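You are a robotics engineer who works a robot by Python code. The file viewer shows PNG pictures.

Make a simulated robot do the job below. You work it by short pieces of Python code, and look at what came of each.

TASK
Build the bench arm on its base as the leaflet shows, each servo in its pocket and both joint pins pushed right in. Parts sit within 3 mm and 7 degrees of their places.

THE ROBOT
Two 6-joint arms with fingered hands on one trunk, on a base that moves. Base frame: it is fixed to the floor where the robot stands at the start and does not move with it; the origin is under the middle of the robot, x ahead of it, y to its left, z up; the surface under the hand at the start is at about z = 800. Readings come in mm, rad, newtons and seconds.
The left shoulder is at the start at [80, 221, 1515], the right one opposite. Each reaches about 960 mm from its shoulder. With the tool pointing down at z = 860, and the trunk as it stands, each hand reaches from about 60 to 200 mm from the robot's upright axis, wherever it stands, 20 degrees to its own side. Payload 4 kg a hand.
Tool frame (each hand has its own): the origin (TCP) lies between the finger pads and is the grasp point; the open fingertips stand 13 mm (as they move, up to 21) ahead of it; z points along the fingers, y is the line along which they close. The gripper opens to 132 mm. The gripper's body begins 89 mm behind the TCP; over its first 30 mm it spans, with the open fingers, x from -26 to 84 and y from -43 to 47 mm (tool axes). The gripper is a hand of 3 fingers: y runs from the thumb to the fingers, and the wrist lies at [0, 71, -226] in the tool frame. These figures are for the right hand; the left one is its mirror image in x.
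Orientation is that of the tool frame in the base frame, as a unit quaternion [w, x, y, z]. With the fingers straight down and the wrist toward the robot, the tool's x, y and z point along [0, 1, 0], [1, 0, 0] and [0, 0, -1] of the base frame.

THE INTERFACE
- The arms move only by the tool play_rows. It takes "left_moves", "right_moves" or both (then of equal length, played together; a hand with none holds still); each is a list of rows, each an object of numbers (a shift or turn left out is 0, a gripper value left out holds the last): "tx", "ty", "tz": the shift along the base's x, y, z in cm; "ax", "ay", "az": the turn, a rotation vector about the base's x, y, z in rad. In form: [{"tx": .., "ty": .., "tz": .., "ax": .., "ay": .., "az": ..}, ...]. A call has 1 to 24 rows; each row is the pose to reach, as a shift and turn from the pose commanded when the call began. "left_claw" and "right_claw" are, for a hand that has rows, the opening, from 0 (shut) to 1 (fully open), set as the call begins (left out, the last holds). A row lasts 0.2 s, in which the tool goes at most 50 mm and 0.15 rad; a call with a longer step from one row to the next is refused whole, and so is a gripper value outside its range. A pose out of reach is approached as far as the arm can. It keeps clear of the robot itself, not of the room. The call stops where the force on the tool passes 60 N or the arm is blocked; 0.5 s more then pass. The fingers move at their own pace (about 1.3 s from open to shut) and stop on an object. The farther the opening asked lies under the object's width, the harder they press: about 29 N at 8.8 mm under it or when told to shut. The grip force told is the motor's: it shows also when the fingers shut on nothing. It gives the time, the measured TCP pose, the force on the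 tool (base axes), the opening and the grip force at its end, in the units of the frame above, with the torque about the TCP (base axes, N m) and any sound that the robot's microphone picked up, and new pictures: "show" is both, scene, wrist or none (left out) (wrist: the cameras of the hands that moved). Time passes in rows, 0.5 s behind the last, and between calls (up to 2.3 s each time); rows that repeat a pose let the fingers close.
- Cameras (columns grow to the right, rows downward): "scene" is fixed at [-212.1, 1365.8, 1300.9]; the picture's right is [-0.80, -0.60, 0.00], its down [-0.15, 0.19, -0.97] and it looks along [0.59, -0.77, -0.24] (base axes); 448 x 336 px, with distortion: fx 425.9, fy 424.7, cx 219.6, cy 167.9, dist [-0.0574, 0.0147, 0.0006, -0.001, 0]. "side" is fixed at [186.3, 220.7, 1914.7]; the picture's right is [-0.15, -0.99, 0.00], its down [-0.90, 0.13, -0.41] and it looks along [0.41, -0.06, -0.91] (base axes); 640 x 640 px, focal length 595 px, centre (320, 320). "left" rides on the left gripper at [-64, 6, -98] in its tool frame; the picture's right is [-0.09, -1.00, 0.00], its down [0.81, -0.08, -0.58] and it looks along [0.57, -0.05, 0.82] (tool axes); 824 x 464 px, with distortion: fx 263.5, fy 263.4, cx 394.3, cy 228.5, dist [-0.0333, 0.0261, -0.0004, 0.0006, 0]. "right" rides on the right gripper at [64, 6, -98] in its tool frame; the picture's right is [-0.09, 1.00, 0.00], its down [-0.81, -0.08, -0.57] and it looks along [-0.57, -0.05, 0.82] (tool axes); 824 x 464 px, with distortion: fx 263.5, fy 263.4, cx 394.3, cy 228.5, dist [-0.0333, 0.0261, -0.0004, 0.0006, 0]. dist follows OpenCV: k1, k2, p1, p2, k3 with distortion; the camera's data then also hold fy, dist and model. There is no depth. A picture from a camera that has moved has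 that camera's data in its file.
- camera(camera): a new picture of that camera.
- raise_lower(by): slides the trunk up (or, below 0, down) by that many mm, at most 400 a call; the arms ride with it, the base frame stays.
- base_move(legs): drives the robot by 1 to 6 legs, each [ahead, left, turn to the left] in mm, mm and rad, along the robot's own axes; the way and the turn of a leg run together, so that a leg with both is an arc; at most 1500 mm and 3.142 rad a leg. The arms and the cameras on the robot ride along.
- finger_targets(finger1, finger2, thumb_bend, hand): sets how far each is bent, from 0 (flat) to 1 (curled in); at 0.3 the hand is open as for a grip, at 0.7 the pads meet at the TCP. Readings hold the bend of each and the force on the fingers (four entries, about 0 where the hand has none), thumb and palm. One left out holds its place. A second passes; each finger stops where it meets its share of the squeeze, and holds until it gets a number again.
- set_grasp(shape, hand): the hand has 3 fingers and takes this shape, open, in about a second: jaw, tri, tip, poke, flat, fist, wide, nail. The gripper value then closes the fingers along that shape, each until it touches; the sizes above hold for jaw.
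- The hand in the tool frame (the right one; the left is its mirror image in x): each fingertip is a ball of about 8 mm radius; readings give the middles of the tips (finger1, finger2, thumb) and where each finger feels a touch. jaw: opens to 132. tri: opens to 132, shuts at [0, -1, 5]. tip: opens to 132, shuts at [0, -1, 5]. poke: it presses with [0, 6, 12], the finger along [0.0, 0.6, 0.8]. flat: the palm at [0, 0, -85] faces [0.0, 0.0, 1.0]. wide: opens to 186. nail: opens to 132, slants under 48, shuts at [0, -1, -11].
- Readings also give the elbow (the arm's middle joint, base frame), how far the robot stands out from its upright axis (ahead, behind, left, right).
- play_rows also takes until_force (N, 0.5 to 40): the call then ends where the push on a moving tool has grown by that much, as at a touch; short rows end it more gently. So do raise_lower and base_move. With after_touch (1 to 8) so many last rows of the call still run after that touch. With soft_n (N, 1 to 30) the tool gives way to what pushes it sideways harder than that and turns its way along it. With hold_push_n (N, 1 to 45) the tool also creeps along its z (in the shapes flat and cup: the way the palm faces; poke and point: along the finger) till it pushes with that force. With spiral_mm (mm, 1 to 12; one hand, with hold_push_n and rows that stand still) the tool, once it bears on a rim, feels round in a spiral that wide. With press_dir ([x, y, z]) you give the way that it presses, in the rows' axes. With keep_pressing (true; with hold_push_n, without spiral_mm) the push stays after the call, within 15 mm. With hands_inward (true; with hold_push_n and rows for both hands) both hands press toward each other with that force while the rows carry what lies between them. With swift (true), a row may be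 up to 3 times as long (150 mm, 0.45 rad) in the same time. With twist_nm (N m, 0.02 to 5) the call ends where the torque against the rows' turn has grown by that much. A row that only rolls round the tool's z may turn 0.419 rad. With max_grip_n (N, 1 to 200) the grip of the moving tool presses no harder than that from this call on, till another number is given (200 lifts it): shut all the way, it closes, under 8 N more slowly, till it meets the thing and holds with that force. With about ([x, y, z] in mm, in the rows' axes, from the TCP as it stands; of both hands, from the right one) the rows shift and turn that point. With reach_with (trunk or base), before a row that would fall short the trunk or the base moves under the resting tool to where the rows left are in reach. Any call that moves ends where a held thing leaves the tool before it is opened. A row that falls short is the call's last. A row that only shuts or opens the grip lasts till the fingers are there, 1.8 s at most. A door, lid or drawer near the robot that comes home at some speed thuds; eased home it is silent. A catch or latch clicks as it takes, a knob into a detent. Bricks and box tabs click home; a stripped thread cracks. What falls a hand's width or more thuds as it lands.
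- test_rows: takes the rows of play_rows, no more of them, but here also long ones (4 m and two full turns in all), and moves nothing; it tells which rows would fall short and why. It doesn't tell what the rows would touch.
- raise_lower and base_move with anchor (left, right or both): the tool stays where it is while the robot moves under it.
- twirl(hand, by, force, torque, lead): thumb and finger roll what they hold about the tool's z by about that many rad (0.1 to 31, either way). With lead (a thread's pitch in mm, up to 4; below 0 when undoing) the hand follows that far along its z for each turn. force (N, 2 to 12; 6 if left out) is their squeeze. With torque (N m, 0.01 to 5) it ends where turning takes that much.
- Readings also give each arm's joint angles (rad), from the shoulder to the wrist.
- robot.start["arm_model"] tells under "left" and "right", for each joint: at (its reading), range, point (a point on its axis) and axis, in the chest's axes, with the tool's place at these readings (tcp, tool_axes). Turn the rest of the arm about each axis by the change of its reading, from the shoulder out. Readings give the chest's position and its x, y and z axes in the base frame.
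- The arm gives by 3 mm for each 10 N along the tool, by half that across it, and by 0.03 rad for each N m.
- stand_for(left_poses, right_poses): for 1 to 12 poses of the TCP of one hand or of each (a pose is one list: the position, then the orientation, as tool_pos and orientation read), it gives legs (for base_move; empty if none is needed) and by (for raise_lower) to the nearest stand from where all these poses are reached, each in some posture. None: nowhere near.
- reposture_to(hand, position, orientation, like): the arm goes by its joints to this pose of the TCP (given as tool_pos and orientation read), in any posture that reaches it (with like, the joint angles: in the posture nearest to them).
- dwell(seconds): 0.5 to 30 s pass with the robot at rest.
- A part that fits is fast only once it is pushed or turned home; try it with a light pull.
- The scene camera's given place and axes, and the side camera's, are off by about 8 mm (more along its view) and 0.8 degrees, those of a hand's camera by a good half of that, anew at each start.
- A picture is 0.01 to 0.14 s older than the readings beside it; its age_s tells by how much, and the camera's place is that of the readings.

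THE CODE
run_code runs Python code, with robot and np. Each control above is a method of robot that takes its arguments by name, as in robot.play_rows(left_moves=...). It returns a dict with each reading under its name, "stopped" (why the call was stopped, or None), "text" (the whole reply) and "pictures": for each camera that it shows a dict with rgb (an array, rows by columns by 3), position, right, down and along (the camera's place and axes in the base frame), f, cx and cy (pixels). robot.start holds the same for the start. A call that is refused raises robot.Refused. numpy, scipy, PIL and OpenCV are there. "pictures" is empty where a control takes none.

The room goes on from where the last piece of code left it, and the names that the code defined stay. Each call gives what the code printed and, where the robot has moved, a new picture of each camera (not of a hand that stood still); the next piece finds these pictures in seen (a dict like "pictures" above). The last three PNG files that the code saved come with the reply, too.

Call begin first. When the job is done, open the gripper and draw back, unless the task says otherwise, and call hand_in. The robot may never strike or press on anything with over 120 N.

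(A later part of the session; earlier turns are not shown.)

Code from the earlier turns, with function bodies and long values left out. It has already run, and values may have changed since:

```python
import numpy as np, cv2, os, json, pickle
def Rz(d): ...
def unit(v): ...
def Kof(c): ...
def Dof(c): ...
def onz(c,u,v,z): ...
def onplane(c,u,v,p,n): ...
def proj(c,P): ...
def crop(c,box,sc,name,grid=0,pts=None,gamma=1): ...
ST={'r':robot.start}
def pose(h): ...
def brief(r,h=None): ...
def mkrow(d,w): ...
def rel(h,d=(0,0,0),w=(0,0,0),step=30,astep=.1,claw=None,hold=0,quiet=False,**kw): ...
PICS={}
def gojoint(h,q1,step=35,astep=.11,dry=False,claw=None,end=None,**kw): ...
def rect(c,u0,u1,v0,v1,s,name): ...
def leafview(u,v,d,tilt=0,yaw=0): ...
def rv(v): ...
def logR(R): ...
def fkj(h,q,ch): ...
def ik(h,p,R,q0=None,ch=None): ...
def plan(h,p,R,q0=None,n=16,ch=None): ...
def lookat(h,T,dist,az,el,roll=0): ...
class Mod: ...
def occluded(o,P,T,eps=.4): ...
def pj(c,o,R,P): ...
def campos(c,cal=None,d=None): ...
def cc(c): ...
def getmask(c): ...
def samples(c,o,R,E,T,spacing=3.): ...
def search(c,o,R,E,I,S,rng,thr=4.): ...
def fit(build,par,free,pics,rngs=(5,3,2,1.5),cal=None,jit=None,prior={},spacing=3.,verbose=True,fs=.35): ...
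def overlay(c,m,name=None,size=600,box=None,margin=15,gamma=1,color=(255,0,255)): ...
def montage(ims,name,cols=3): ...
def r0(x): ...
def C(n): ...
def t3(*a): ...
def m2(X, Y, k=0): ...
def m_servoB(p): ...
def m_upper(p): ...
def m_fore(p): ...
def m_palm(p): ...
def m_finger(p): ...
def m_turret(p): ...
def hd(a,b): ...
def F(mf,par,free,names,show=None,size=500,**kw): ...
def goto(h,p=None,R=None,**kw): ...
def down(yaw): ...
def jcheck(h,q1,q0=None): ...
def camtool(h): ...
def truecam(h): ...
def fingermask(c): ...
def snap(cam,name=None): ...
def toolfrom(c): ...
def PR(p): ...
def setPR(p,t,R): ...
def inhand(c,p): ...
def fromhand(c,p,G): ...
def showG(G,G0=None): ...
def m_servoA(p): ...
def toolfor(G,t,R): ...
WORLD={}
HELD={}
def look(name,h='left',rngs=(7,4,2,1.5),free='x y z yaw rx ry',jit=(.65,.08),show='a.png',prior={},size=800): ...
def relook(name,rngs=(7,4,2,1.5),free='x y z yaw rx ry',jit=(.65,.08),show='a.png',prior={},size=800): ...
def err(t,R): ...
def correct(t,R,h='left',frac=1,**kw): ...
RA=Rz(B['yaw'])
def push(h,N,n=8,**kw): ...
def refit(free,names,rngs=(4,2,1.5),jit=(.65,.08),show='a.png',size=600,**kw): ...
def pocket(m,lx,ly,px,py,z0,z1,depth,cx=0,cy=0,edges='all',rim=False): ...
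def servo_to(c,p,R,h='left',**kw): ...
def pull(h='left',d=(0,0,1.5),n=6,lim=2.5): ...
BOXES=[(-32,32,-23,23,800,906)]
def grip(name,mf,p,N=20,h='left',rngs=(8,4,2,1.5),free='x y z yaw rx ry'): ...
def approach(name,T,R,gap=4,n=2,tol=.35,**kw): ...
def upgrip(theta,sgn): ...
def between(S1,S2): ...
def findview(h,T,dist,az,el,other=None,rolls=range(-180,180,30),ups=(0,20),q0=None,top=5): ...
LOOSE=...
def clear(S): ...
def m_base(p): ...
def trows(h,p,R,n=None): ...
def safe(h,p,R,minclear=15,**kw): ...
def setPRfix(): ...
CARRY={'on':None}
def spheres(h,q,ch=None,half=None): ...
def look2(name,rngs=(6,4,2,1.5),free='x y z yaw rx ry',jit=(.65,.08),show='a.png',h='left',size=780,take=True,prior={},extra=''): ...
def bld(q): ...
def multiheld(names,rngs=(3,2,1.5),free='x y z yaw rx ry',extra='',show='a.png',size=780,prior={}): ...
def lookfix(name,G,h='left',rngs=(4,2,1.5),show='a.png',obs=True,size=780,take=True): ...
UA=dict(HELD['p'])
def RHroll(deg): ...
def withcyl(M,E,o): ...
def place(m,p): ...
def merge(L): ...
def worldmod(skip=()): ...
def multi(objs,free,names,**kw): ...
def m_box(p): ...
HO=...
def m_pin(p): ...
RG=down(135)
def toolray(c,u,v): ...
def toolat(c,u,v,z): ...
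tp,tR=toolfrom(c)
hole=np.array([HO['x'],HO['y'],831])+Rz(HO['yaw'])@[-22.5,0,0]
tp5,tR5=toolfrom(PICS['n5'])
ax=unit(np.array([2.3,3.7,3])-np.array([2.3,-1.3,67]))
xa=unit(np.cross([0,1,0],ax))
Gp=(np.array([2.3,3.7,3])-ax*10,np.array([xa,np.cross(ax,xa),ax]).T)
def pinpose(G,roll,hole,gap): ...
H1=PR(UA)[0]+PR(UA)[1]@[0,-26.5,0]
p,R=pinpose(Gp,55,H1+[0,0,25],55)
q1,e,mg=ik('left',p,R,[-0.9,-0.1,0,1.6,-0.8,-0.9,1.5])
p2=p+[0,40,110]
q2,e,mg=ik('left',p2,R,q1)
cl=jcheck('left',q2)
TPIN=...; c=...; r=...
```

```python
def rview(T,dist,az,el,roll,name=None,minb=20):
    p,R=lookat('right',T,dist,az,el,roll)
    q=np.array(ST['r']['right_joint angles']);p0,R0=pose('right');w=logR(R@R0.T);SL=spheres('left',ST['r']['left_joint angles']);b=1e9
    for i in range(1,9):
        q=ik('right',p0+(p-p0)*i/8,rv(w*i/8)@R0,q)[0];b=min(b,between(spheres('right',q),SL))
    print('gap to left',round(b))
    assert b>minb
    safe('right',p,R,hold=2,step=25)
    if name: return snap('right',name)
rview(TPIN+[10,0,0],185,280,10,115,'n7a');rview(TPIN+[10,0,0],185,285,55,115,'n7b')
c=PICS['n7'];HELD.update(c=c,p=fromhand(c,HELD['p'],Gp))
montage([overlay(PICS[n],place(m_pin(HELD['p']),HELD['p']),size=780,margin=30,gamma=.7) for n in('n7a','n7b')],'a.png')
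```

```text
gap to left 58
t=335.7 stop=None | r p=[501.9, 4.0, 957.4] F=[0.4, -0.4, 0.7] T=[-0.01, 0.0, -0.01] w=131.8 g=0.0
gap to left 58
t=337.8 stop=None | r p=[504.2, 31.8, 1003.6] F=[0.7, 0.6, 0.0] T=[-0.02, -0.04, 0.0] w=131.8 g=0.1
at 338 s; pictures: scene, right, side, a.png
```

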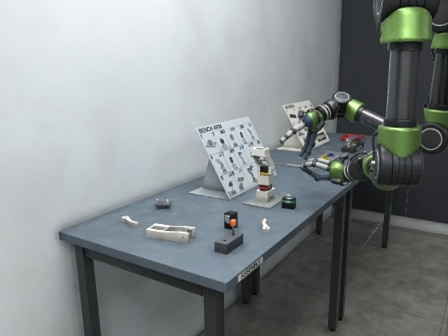

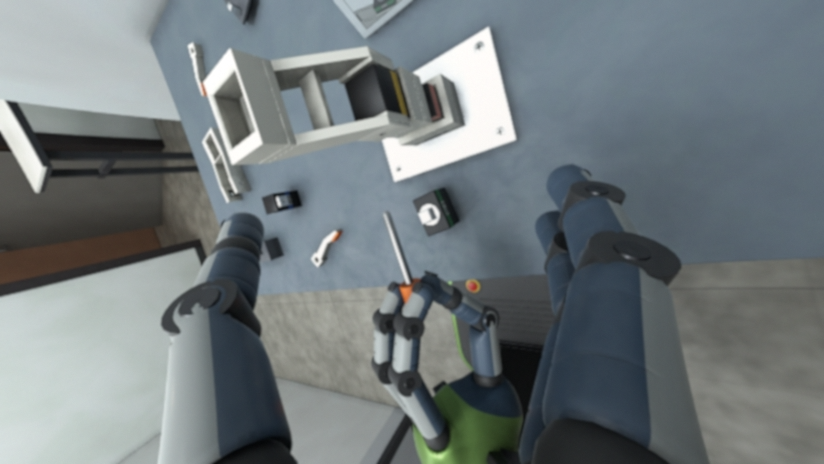

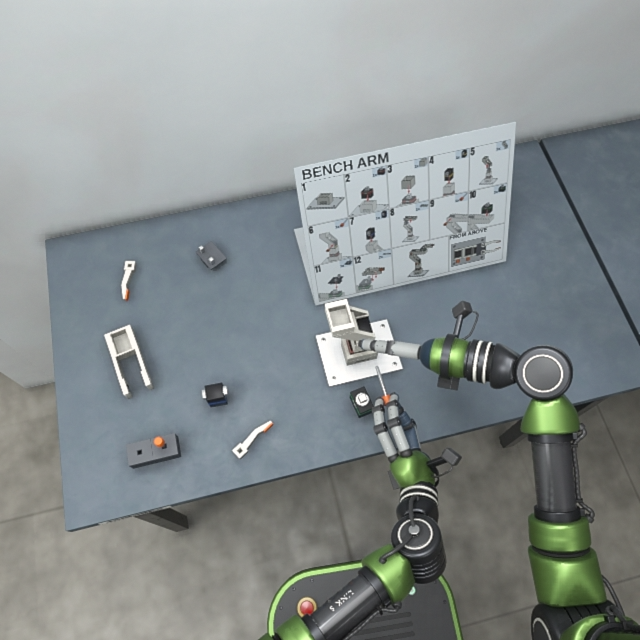

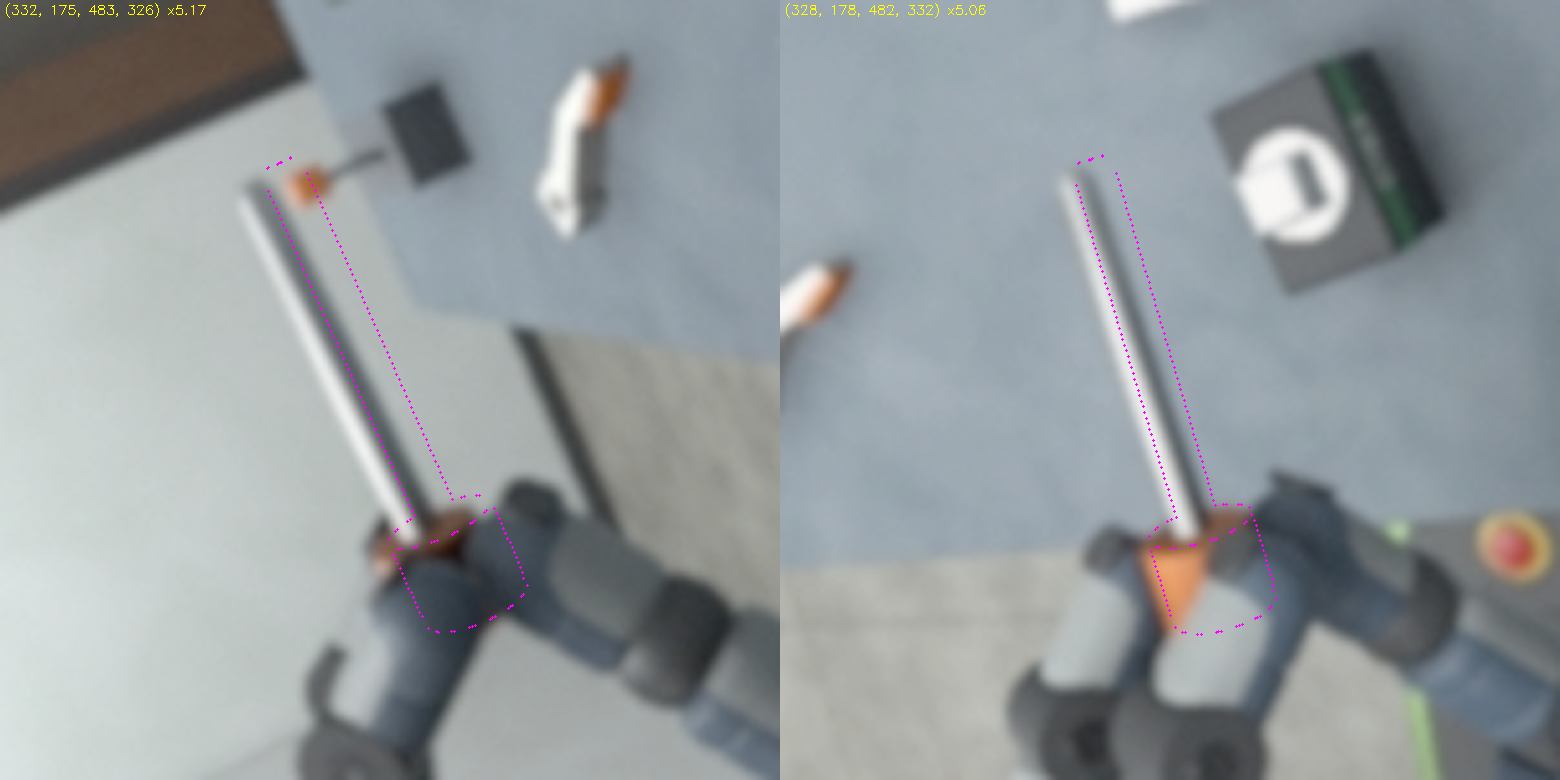

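```python
print(pose('left')[0],PICS['n7']['tp'])
c=snap('left','n8');W=worldmod()
fit(lambda p:W,{},[],[PICS[n] for n in('n7a','n7b','n8')],rngs=(4,2,1.5),jit=(.65,.08));print([PICS[n]['d'] for n in('n7a','n7b','n8')])
tip=t3('n7a',380.3,211.3,'n7b',385.6,212.7);bs=t3('n7a',412.8,277.6,'n7b',409.1,283.2)
print('len',np.linalg.norm(tip-bs),'dir',RA.T@unit(tip-bs),'tip in own picture',proj(cc(c),tip))
def pinpar(p,tip,bs):
    a=unit(bs-tip);xa=unit(np.cross([0,0,1],a));R=np.array([xa,np.cross(a,xa),a]).T;return setPR(p,bs,R)
HELD['p']=pinpar(HELD['p'],tip,bs);HELD['p']['L']=np.linalg.norm(tip-bs);HELD['c']=c;print(HELD['p'])
G2=inhand(c,HELD['p']);print(G2[0],G2[0]-G2[1][:,2]*HELD['p']['L'],Gp[0])
montage([overlay(PICS[n],place(m_pin(HELD['p']),HELD['p']),size=600,margin=20,gamma=.7) for n in('n7a','n7b','n8')],'a.png')
crop(c,(370,145,440,200),12,'b.png',grid=10,gamma=.7);
```

```text
[439.9  63.3 947.3] [439.1  63.2 946. ]

  n,med|e|: [(976, 0.4), (939, 0.3), (614, 0.33)]
[array([-0.97, -1.65,  0.28, -0.03,  0.07, -0.14]), array([-1.07, -1.17,  0.91,  0.08, -0.04, -0.1 ]), array([ 0.45,  1.26, -1.06, -0.02,  0.02, -0.06])]
[503.99  73.43 952.71] 0.0
[450.56  67.96 951.19] 0.2
len 53.72634807612338 dir [-0.02  1.    0.03] tip in own picture [[388.54 171.24]]
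{'x': np.float64(450.56224336219185), 'y': np.float64(67.96104627810615), 'z': np.float64(951.1907904251618), 'yaw': np.float64(-84.15394913631644), 'rx': np.float64(91.62234722350162), 'ry': np.float64(0.0), 'rh': 7.823005274983295, 'rs': 2.928002183360814, 'H': 14.5, 'ch': 0.7, 'L': np.float64(53.72634807612338), 'tip': 1}
[ 0.46  3.85 11.54] [ 0.22  1.48 65.21] [ 2.3   2.92 12.97]
at 338 s; pictures: a.png, b.png
```

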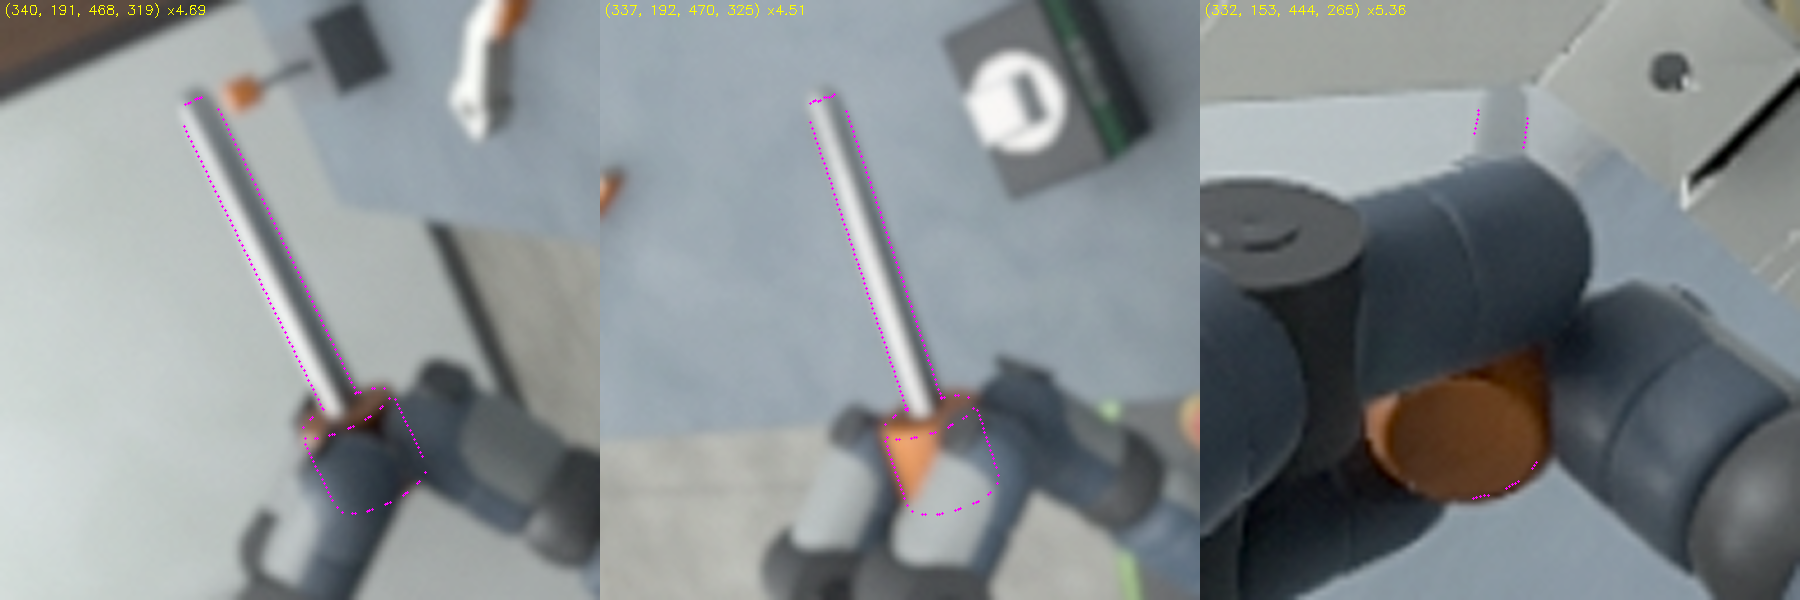

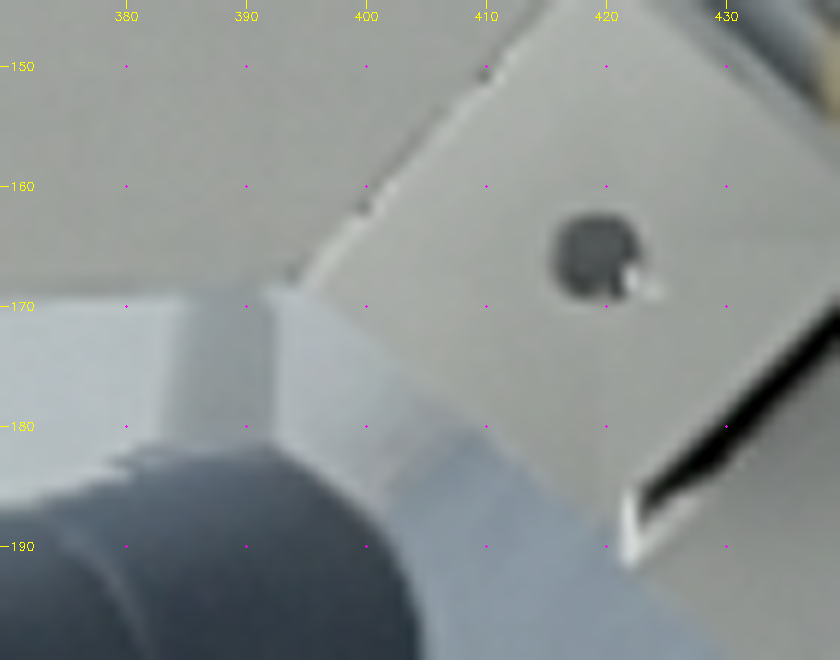

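```python
Gp=G2;HELD['G']=Gp;HELD['p']['L']=54.2
refit(dict(UA='x y z yaw rx ry'),['n8','n7a','n7b','u11','u11o'],rngs=(2,1.5),show=None)
H1=PR(UA)[0]+PR(UA)[1]@[0,-26.5,0];print(H1,proj(C('n8'),H1),onplane(C('n8'),419.5,166.2,H1,RA[:,1]))
rview(H1+RA@[0,-15,0],200,280,12,112)
p,R=pinpose(Gp,55,H1,25);safe('left',p,R,step=15,hold=2,minclear=5)
c=snap('left','n9');fit(lambda p:worldmod(),{},[],[c],rngs=(4,2,1.5),jit=(.65,.08))
p,R=pinpose(Gp,55,H1,6);servo_to(c,p,R,hold=3,step=4)
def pinlook(name,H,show='a.png'):
    c=snap('left',name);c2=snap('right',name+'o');W=worldmod();pp=fromhand(c,HELD['p'],HELD['G']);loc=m_pin(pp)
    Wp=merge([W]);Wp.T=Wp.T+place(loc,pp).T
    fit(lambda p:Wp,{},[],[c,c2],rngs=(4,2,1.5),jit=(.65,.08))
    pp=fromhand(c,HELD['p'],HELD['G']);HELD.update(p=pp,c=c);t,R=PR(pp);tip=t-R[:,2]*pp['L']
    print('tip-hole (assembly)',RA.T@(tip-H),'dir',RA.T@-R[:,2])
    ims=[]
    for k,w in((c,36),(c2,60)):
        uv=proj(cc(k),[H,tip]);ct=uv.mean(0).round().astype(int);box=(ct[0]-w//2,ct[1]-w//2,ct[0]+w//2,ct[1]+w//2)
        ims+=[overlay(k,merge([W,place(loc,pp)]),box=box,size=600,gamma=.8),crop(k,box,600/w,None,grid=10,gamma=.8,pts=uv)]
    montage(ims,show,2);return tip
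pinlook('n10',H1);
```

```text
UA.x=587.91(0.08) UA.y=81.09(0.11) UA.z=924.82(0.10) UA.yaw=-84.91(0.08) UA.rx=-0.30(0.08) UA.ry=-0.52(0.09)
  n,med|e|: [(609, 0.27), (982, 0.37), (928, 0.3), (463, 0.23), (743, 0.37)]
[561.52  78.74 924.96] [[419.4  166.35]] [561.53  78.59 924.98]
gap to left 72
t=339.9 stop=None | r p=[560.8, -2.1, 940.2] F=[0.0, 0.7, 0.3] T=[0.0, 0.01, 0.02] w=131.8 g=0.1
t=341.0 stop=None | l p=[468.9, 67.7, 920.9] F=[1.1, -0.1, -0.4] T=[0.04, -0.02, 0.01] w=3.6 g=17.7

  n,med|e|: [(743, 0.36)]
t=342.9 stop=None | l p=[491.9, 69.8, 921.9] F=[-0.8, 0.4, -0.5] T=[0.02, 0.02, 0.0] w=3.6 g=18.3

  n,med|e|: [(773, 0.33), (913, 0.28)]
tip-hole (assembly) [ 0.65 -4.58  0.4 ] dir [ 0.  1. -0.]
at 343 s; pictures: scene, right, left, side, a.png
```

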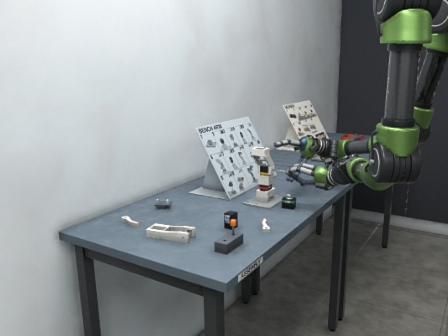

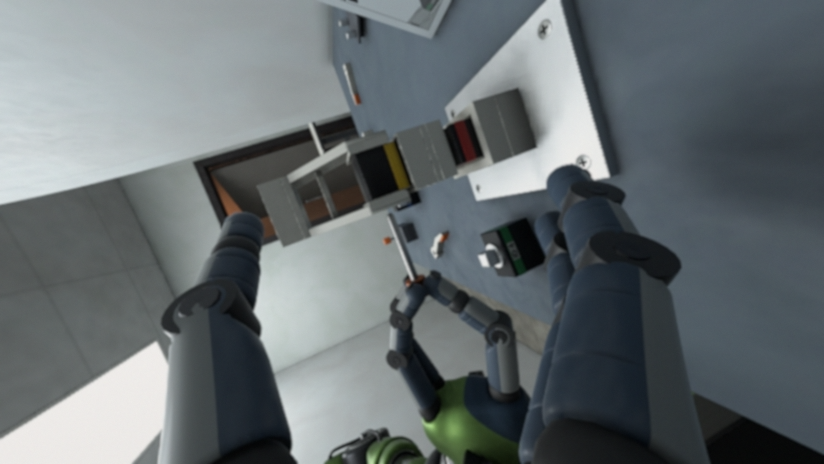

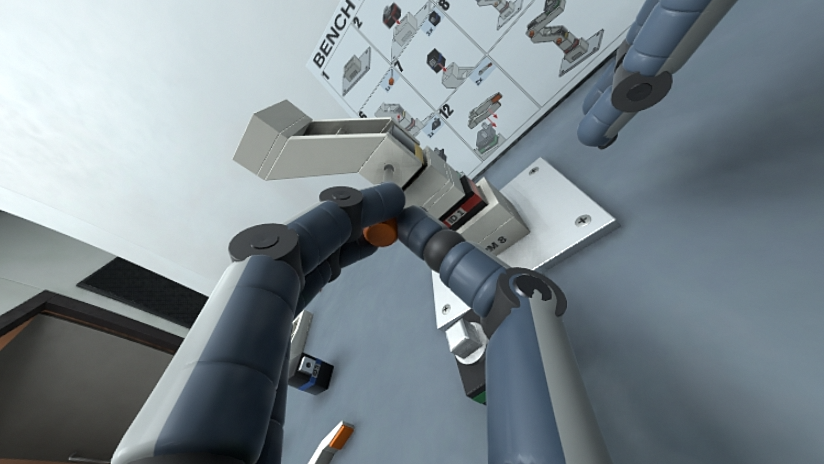

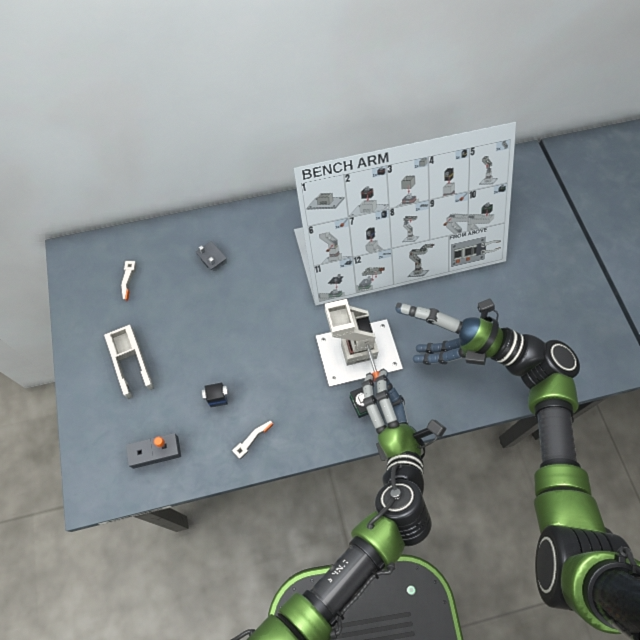

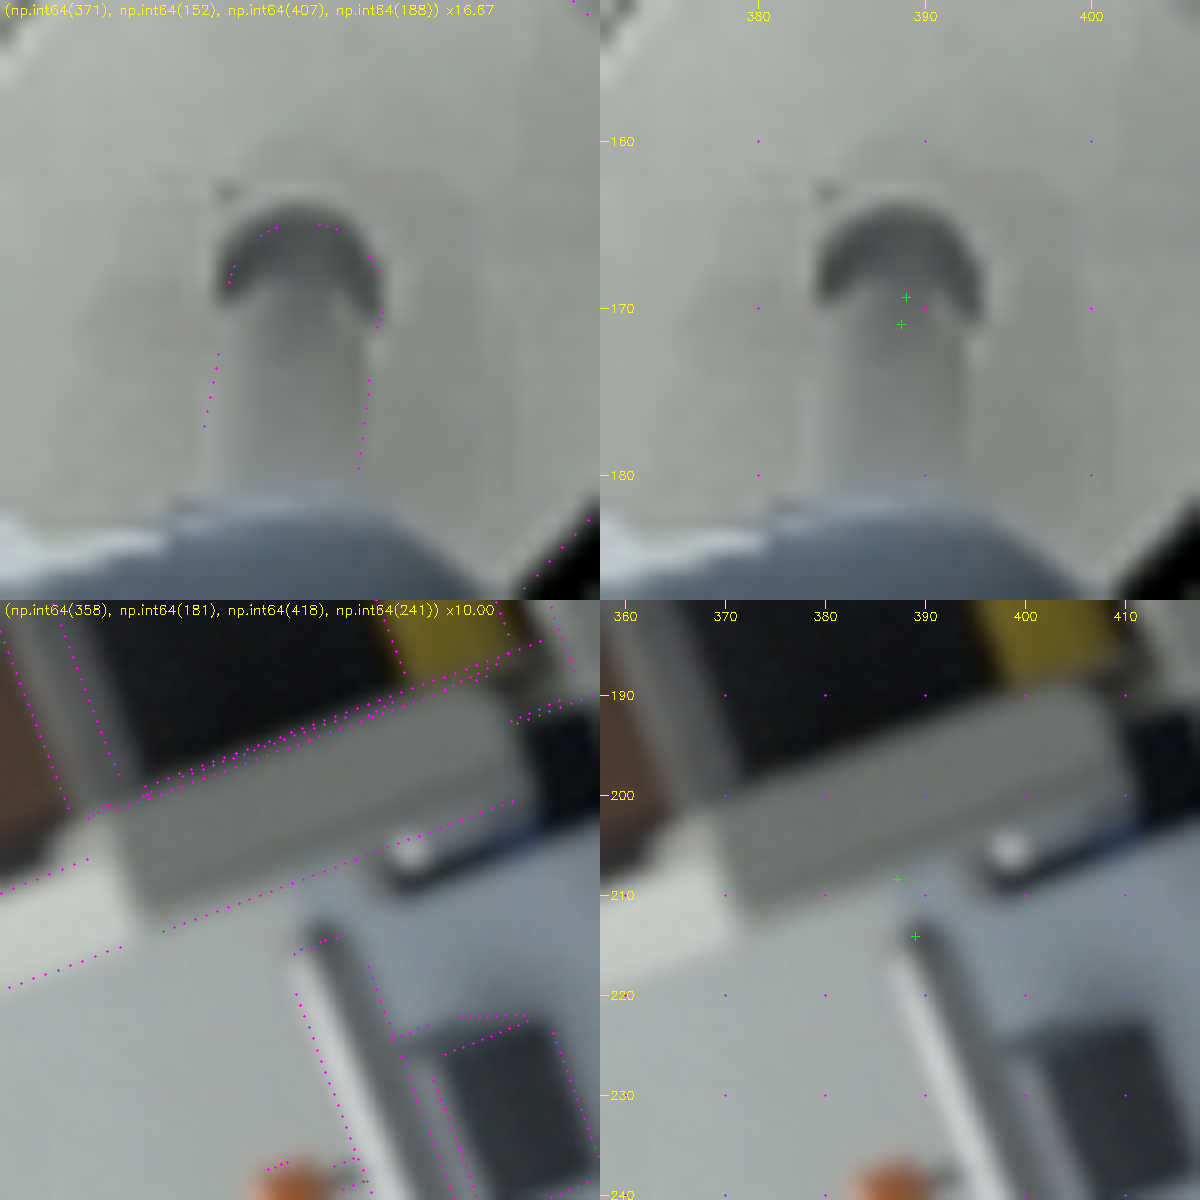

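```python
import glob,os
import inspect
print(BOXES); print(LOOSE); print(CARRY); print({k:v[1] for k,v in WORLD.items()})
brief(ST['r'])
```

```text
[(-32, 32, -23, 23, 800, 870), (-19, 19, -27, 27, 870, 940), (-45, 10, -27, 27, 940, 965), (-64, -15, -27, 27, 965, 1012)]
{'GR': (482, 95, 30, 852), 'BL': (528, 358, 30, 852), 'PIN': (452, 491, 45, 877), 'FA': (640, 530, 80, 832), 'F2': (445, 310, 50, 816), 'F1': (820, 532, 50, 816), 'PA': (852, 352, 36, 834)}
{'on': 'left'}
{'B': {'x': 588.0101376943089, 'y': 80.54754571935017, 'z': 808.1501672066263, 'yaw': -85.05590091996802, 'L': 149.70652365614578, 'W': 109.50297965777796, 'lx': 62.226912549766425, 'ly': 45.54539938989028, 'px': 46.46268553891728, 'py': 30.453050492133283, 'h': 39.50118373021156, 'dep': 18.0, 'floor': 0.0}, 'GR': {'x': 482.23014284283374, 'y': 95.30005217059507, 'z': 801.2378603103849, 'yaw': 13.729821608432326, 'lx': 45.2962718259241, 'ly': 29.314349348746777, 'h': 35.2284137035152, 'b0': 22.593266331089694, 'b1': 31.150868977261226, 's': 13.96690042636306, 'hd': 3.3966166407070397, 'hh': 49.935681133158134, 'ch': 0.9131328589380143, 'rd': 12.087922994117582}, 'RE': {'x': 587.932123045288, 'y': 80.6, 'z': 831.4, 'yaw': -85.2340506573881, 'lx': 45.2962718259241, 'ly': 29.314349348746777, 'h': 35.2284137035152, 'b0': 22.593266331089694, 'b1': 31.150868977261226, 's': 13.96690042636306, 'hd': 3.3966166407070397, 'hh': 49.935681133158134, 'ch': 0.9131328589380143, 'rd': 12.087922994117582, 'rx': 0.0, 'ry': 0.0}, 'TU': {'x': 587.9941949514249, 'y': 80.73902199532536, 'z': 870.8072194910288, 'yaw': -84.98288263856908, 'lx': 38.04469955527772, 'ly': 42.02228556967916, 'px': 30.0, 'py': 34.3, 'h': 34.332636027569784, 'dep': 20.0, 'rx': 0.0, 'ry': 0.0}, 'YE': {'x': 588.1, 'y': 80.6, 'z': 888.3, 'yaw': -85.05590091996802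, 'lx': 29.09145836672556, 'ly': 33.353963397285426, 'h': 49.23334390868952, 'b0': 19.089721877875448, 'b1': 27.38437925412305, 'w': 15.689721329179728, 'span': 45.63339697461866, 'z0': 29.3, 'z1': 45.29037071012437, 'zh': 37.35717737084378, 'rh': 3.196086351136757, 'rx': 0.0, 'ry': 0.0}, 'UA': {'x': 587.9119595644344, 'y': 81.09390477580978, 'z': 924.8194774485962, 'yaw': -84.91121138266132, 'rx': -0.29739879327528057, 'cw': 31.991366986059788, 'bw': 37.99850684642897, 'ox': -44.52071935543656, 'W': 53.0, 'z0': -14.908500165914594, 'z1': 15.029332552596001, 'z2': 62.10928423546448, 'z3': 86.00467650887802, 't': 6.5, 'sw': 16.003985607865143, 'gap': 35.03946167899796, 'zs': 8.150342206196829, 'rh': 3.214944866562765, 'px': 30.0, 'py': 34.0, 'dep': 18.0, 'ry': -0.516466822050103}, 'HO': {'x': 452.4730372961942, 'y': 491.0592161355725, 'z': 801.0, 'yaw': -85.0641709354433, 'lx': 89.33468432668485, 'ly': 39.39613183606211, 'h': 29.93909831962003}, 'P1': {'x': 454.4563496129039, 'y': 468.53217124199637, 'z': 859.7572185710884, 'yaw': 0.0, 'rx': -0.10198487947750724, 'ry': -0.14244828075046598, 'rh': 7.86342716154491, 'rs': 2.8734164459624125, 'H': 14.63951687737573, 'ch': 0.7, 'L': 54.0}}
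t=342.9 stop=None | l p=[491.9, 69.8, 921.9] F=[-0.8, 0.4, -0.5] T=[0.02, 0.02, 0.0] w=3.6 g=18.3 | r p=[560.7, -1.9, 940.3] F=[0.3, 0.6, -0.2] T=[-0.01, 0.04, -0.01] w=131.8 g=0.0
at 343 s; pictures: none, as the robot has not moved
```

```python
rel('left',RA@np.array([-.45,2,-.25]),hold=2,step=1)
tip=pinlook('n11',H1)
```

```text
t=344.0 stop=None | l p=[493.4, 68.4, 920.1] F=[0.5, 0.3, 0.0] T=[-0.04, -0.01, -0.05] w=3.6 g=17.8

  n,med|e|: [(773, 0.33), (905, 0.27)]
tip-hole (assembly) [ 0.62 -2.59 -0.16] dir [0. 1. 0.]
at 344 s; pictures: scene, side, a.png
```

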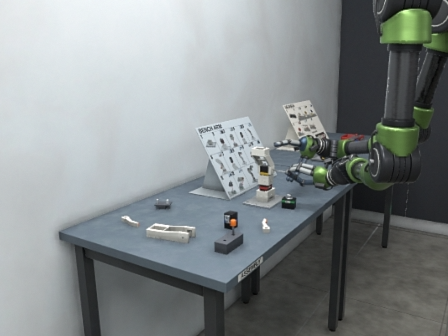

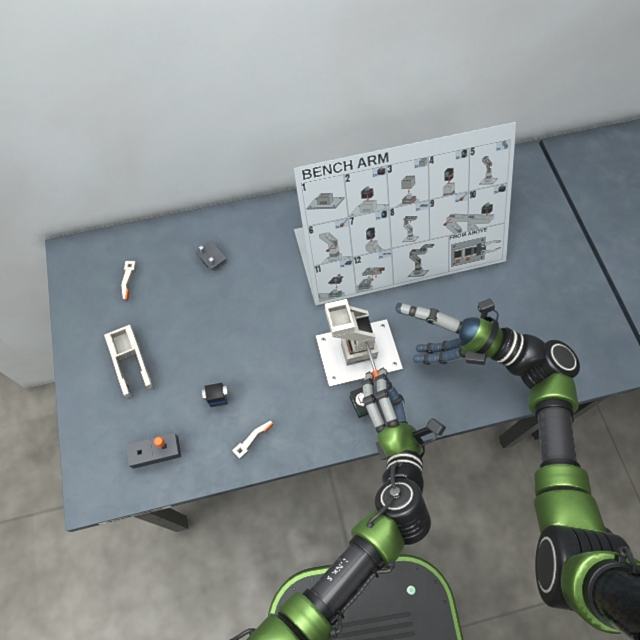

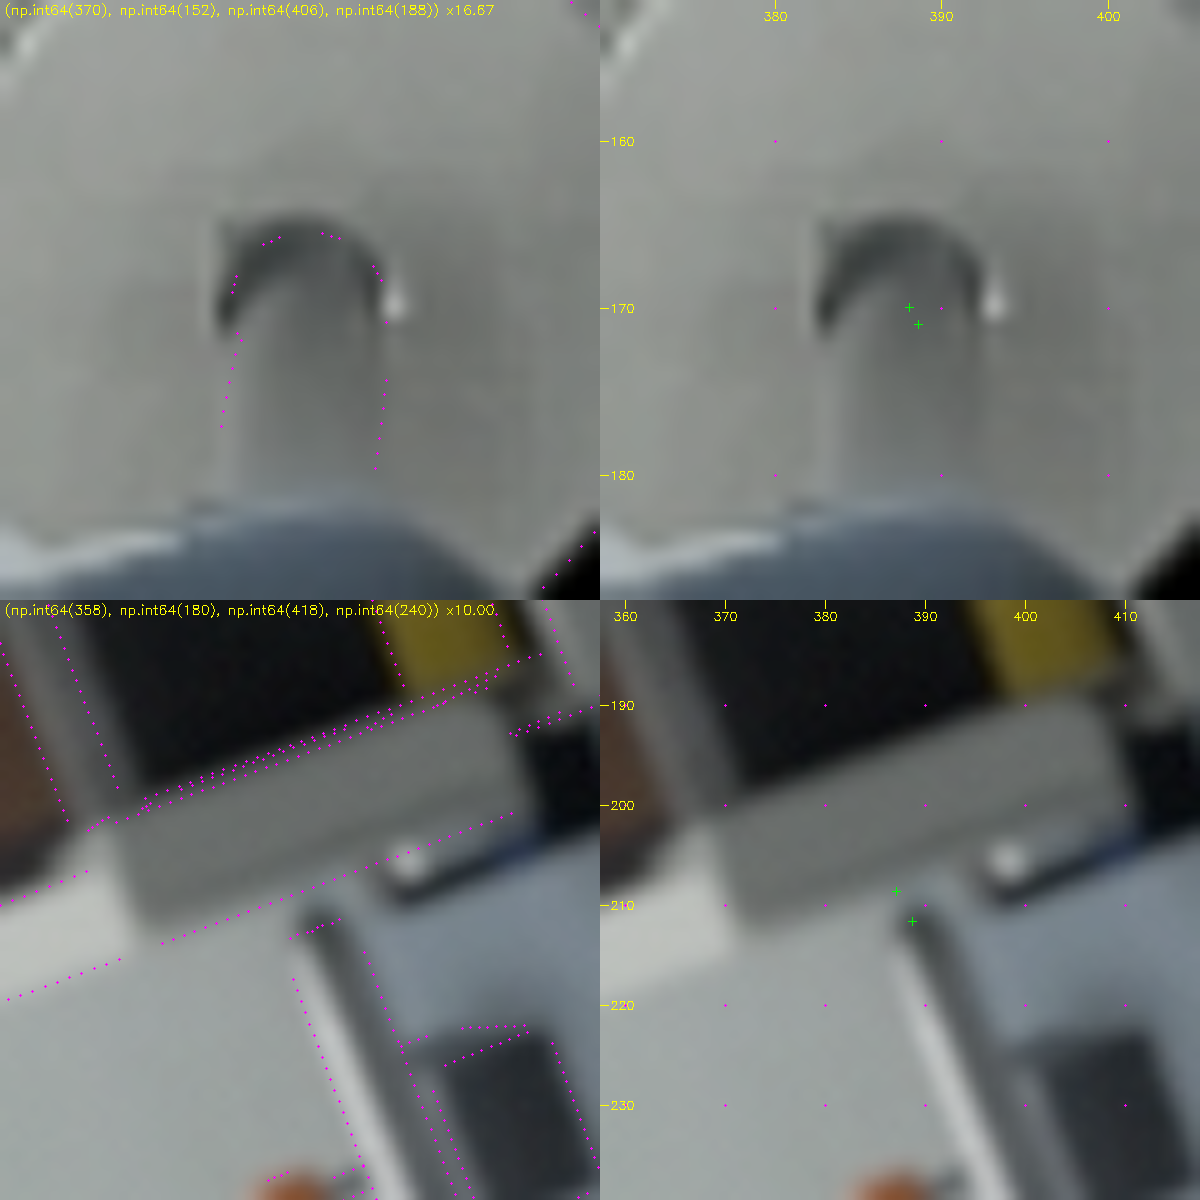

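```python
r=rel('left',RA@np.array([-.3,12,0]),step=.7,until_force=3)
print(r.get('heard'))
tip=pinlook('n12',H1)
```

```text
t=347.9 stop=None | l p=[504.1, 70.2, 921.6] F=[-0.2, 0.6, -0.3] T=[0.01, 0.01, 0.04] w=3.6 g=18.2
None

  n,med|e|: [(786, 0.34), (910, 0.29)]
tip-hole (assembly) [0.07 8.13 0.65] dir [0. 1. 0.]
at 348 s; pictures: scene, left, side, a.png
```

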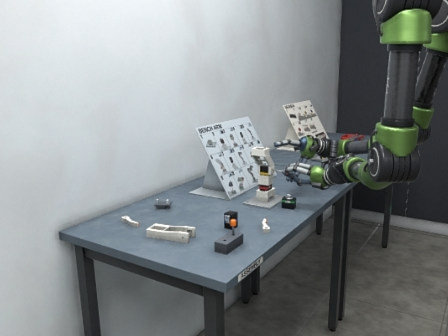

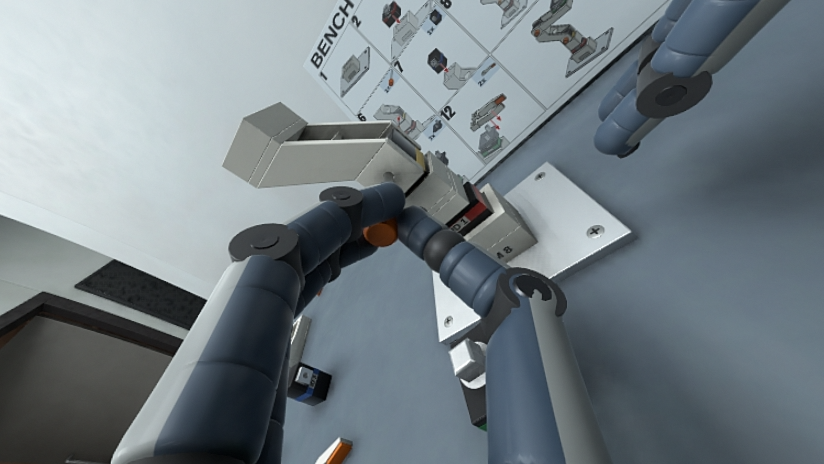

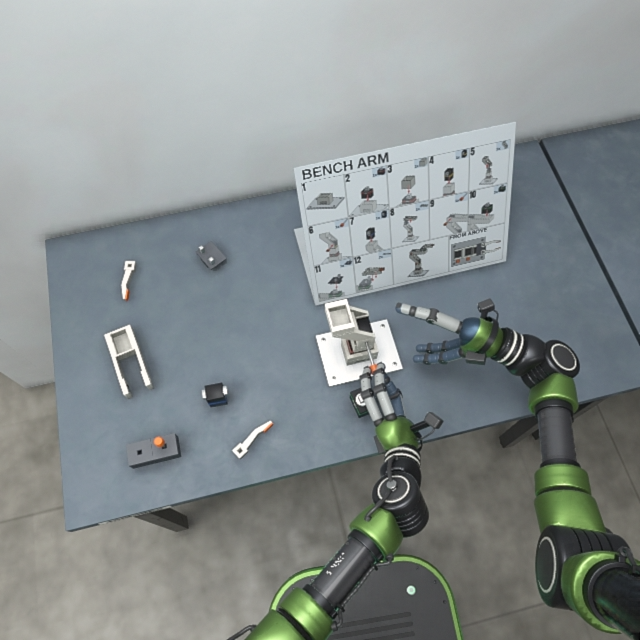

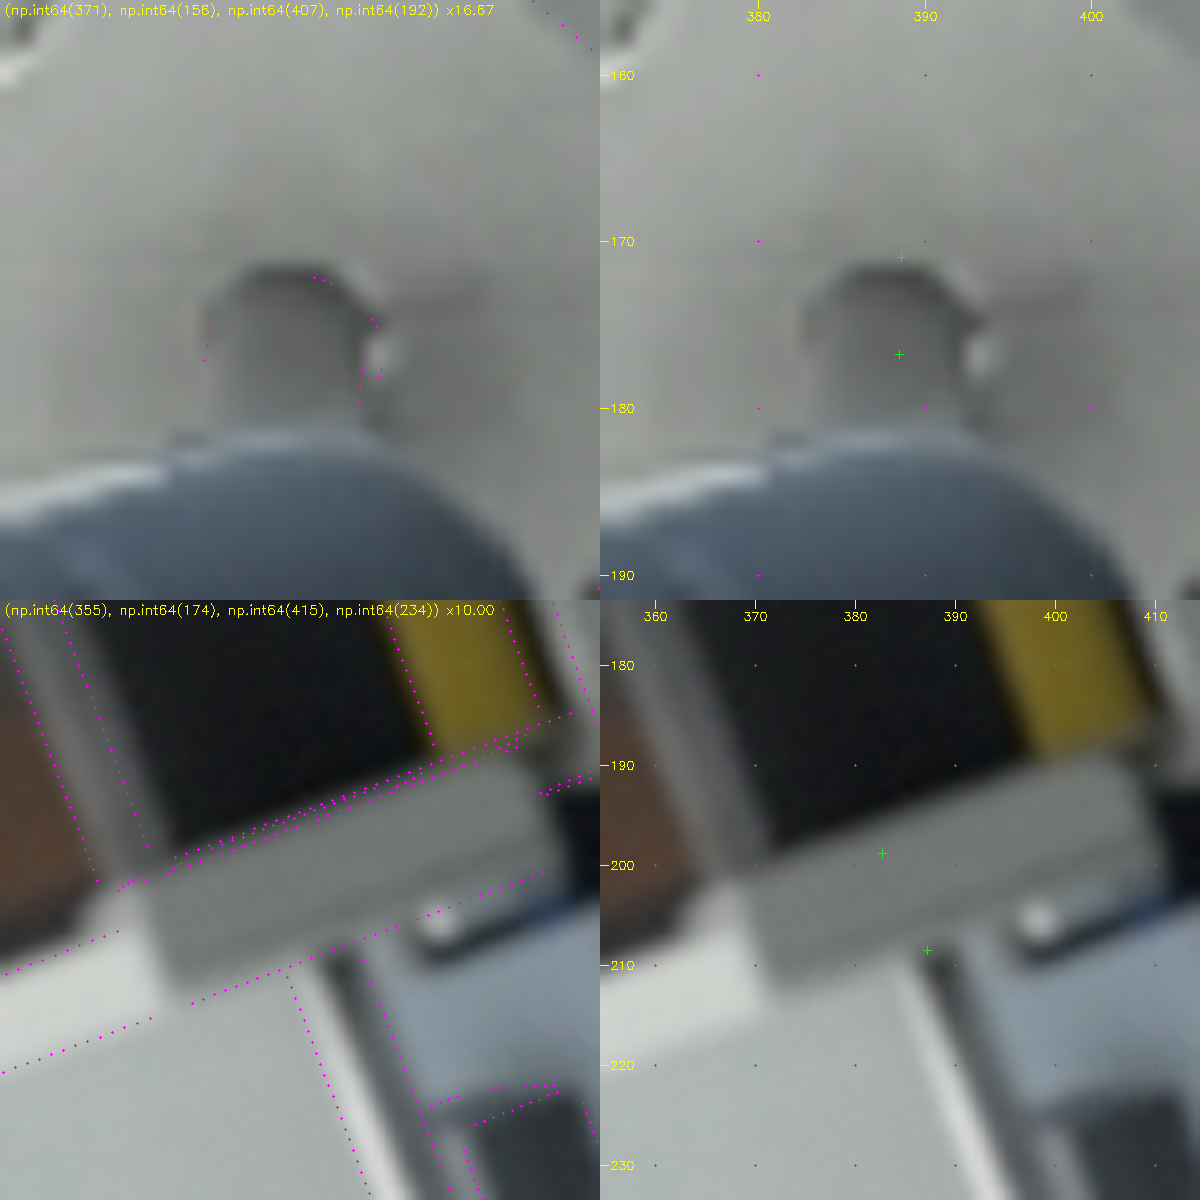

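```python
r=rel('left',RA@np.array([0,30,-.2]),step=1.3,until_force=4)
print(r.get('heard'))
tip=pinlook('n13',H1)
```

```text
t=353.0 stop=None | l p=[534.2, 73.5, 921.6] F=[0.1, 0.2, 0.2] T=[0.0, 0.0, 0.02] w=4.9 g=17.8
None

  n,med|e|: [(791, 0.35), (877, 0.29)]
tip-hole (assembly) [-0.16 38.68  0.23] dir [ 0.  1. -0.]
at 353 s; pictures: scene, left, side, a.png
```

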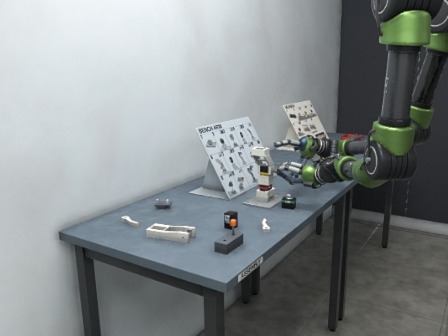

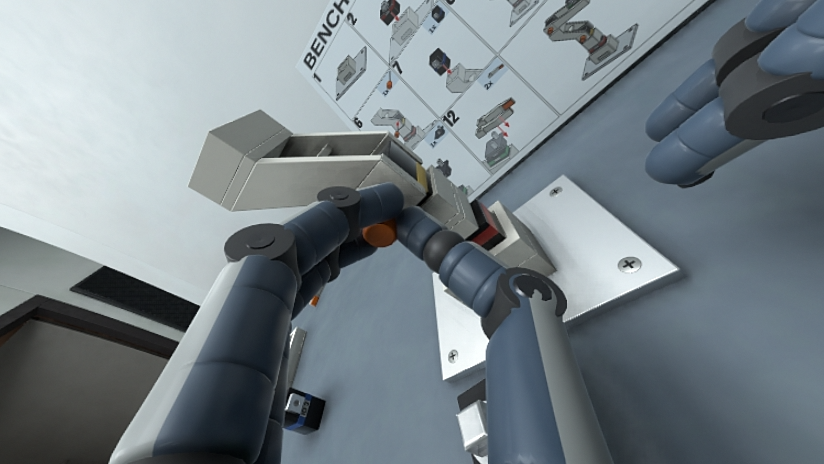

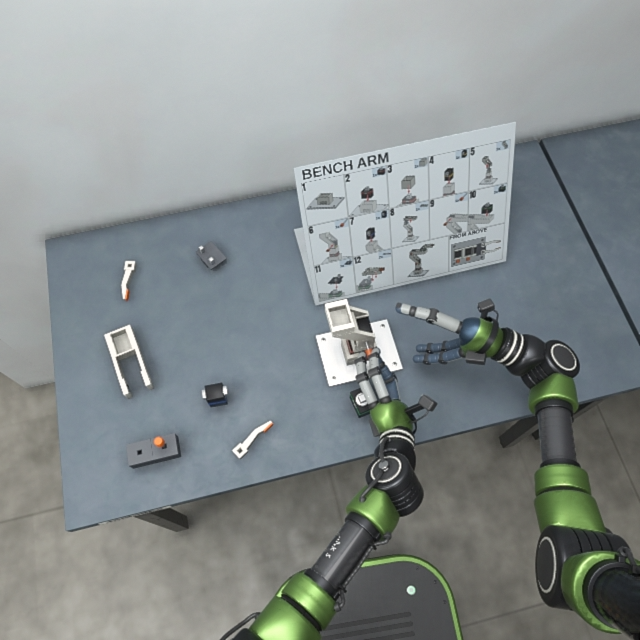

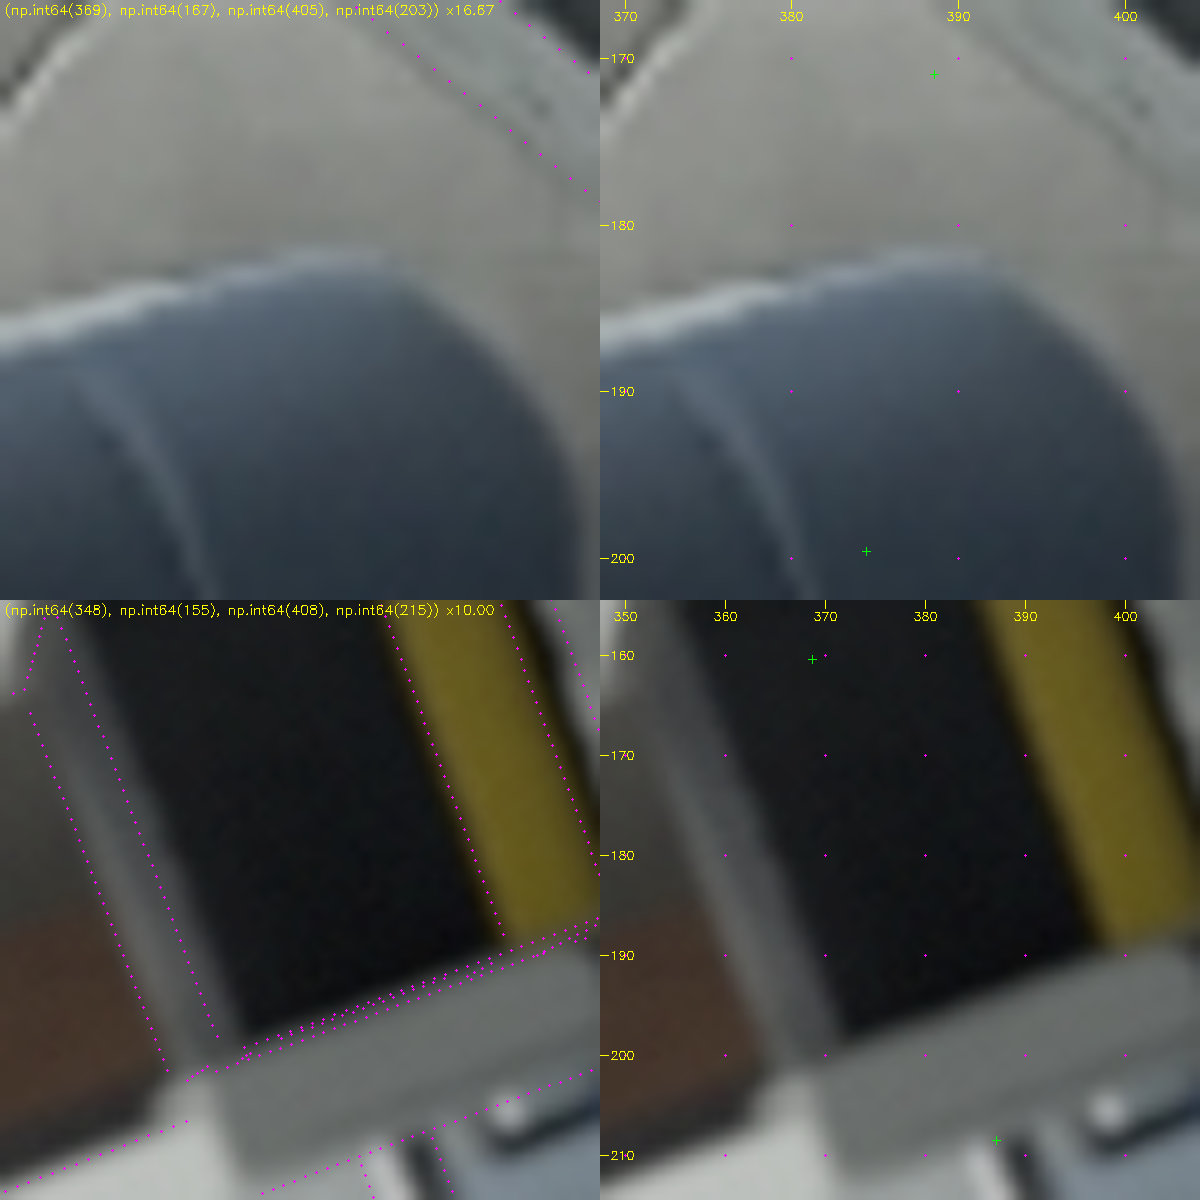

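```python
r=rel('left',RA@np.array([0,18,0]),step=.8,until_force=4)
print(r.get('heard'))
def pinshow(name,H,show='a.png'):
    tip=pinlook(name,H,show='b.png')
    os.remove('b.png')
    k=PICS[name+'o'];ct=proj(cc(k),[H])[0].round().astype(int);w=110;box=(ct[0]-w//2,ct[1]-w//2,ct[0]+w//2,ct[1]+w//2)
    montage([overlay(k,merge([worldmod(),place(m_pin(HELD['p']),HELD['p'])]),box=box,size=700,gamma=.8),crop(k,box,700/w,None,gamma=.8)],show)
    return tip
tip=pinshow('n14',H1)
```

```text
t=357.8 stop=stopped in row 21 (left hand): the force on the tool changed by as much as was asked; the commanded pose now lies on the row's line, as far along as the tool got | l p=[547.2, 74.1, 920.8] F=[-1.3, -0.5, 1.4] T=[0.0, -0.01, 0.02] w=5.8 g=18.0
None

  n,med|e|: [(816, 0.33), (901, 0.32)]
tip-hole (assembly) [-0.19 52.54  0.1 ] dir [ 0.  1. -0.]
at 358 s; pictures: scene, left, side, a.png
```

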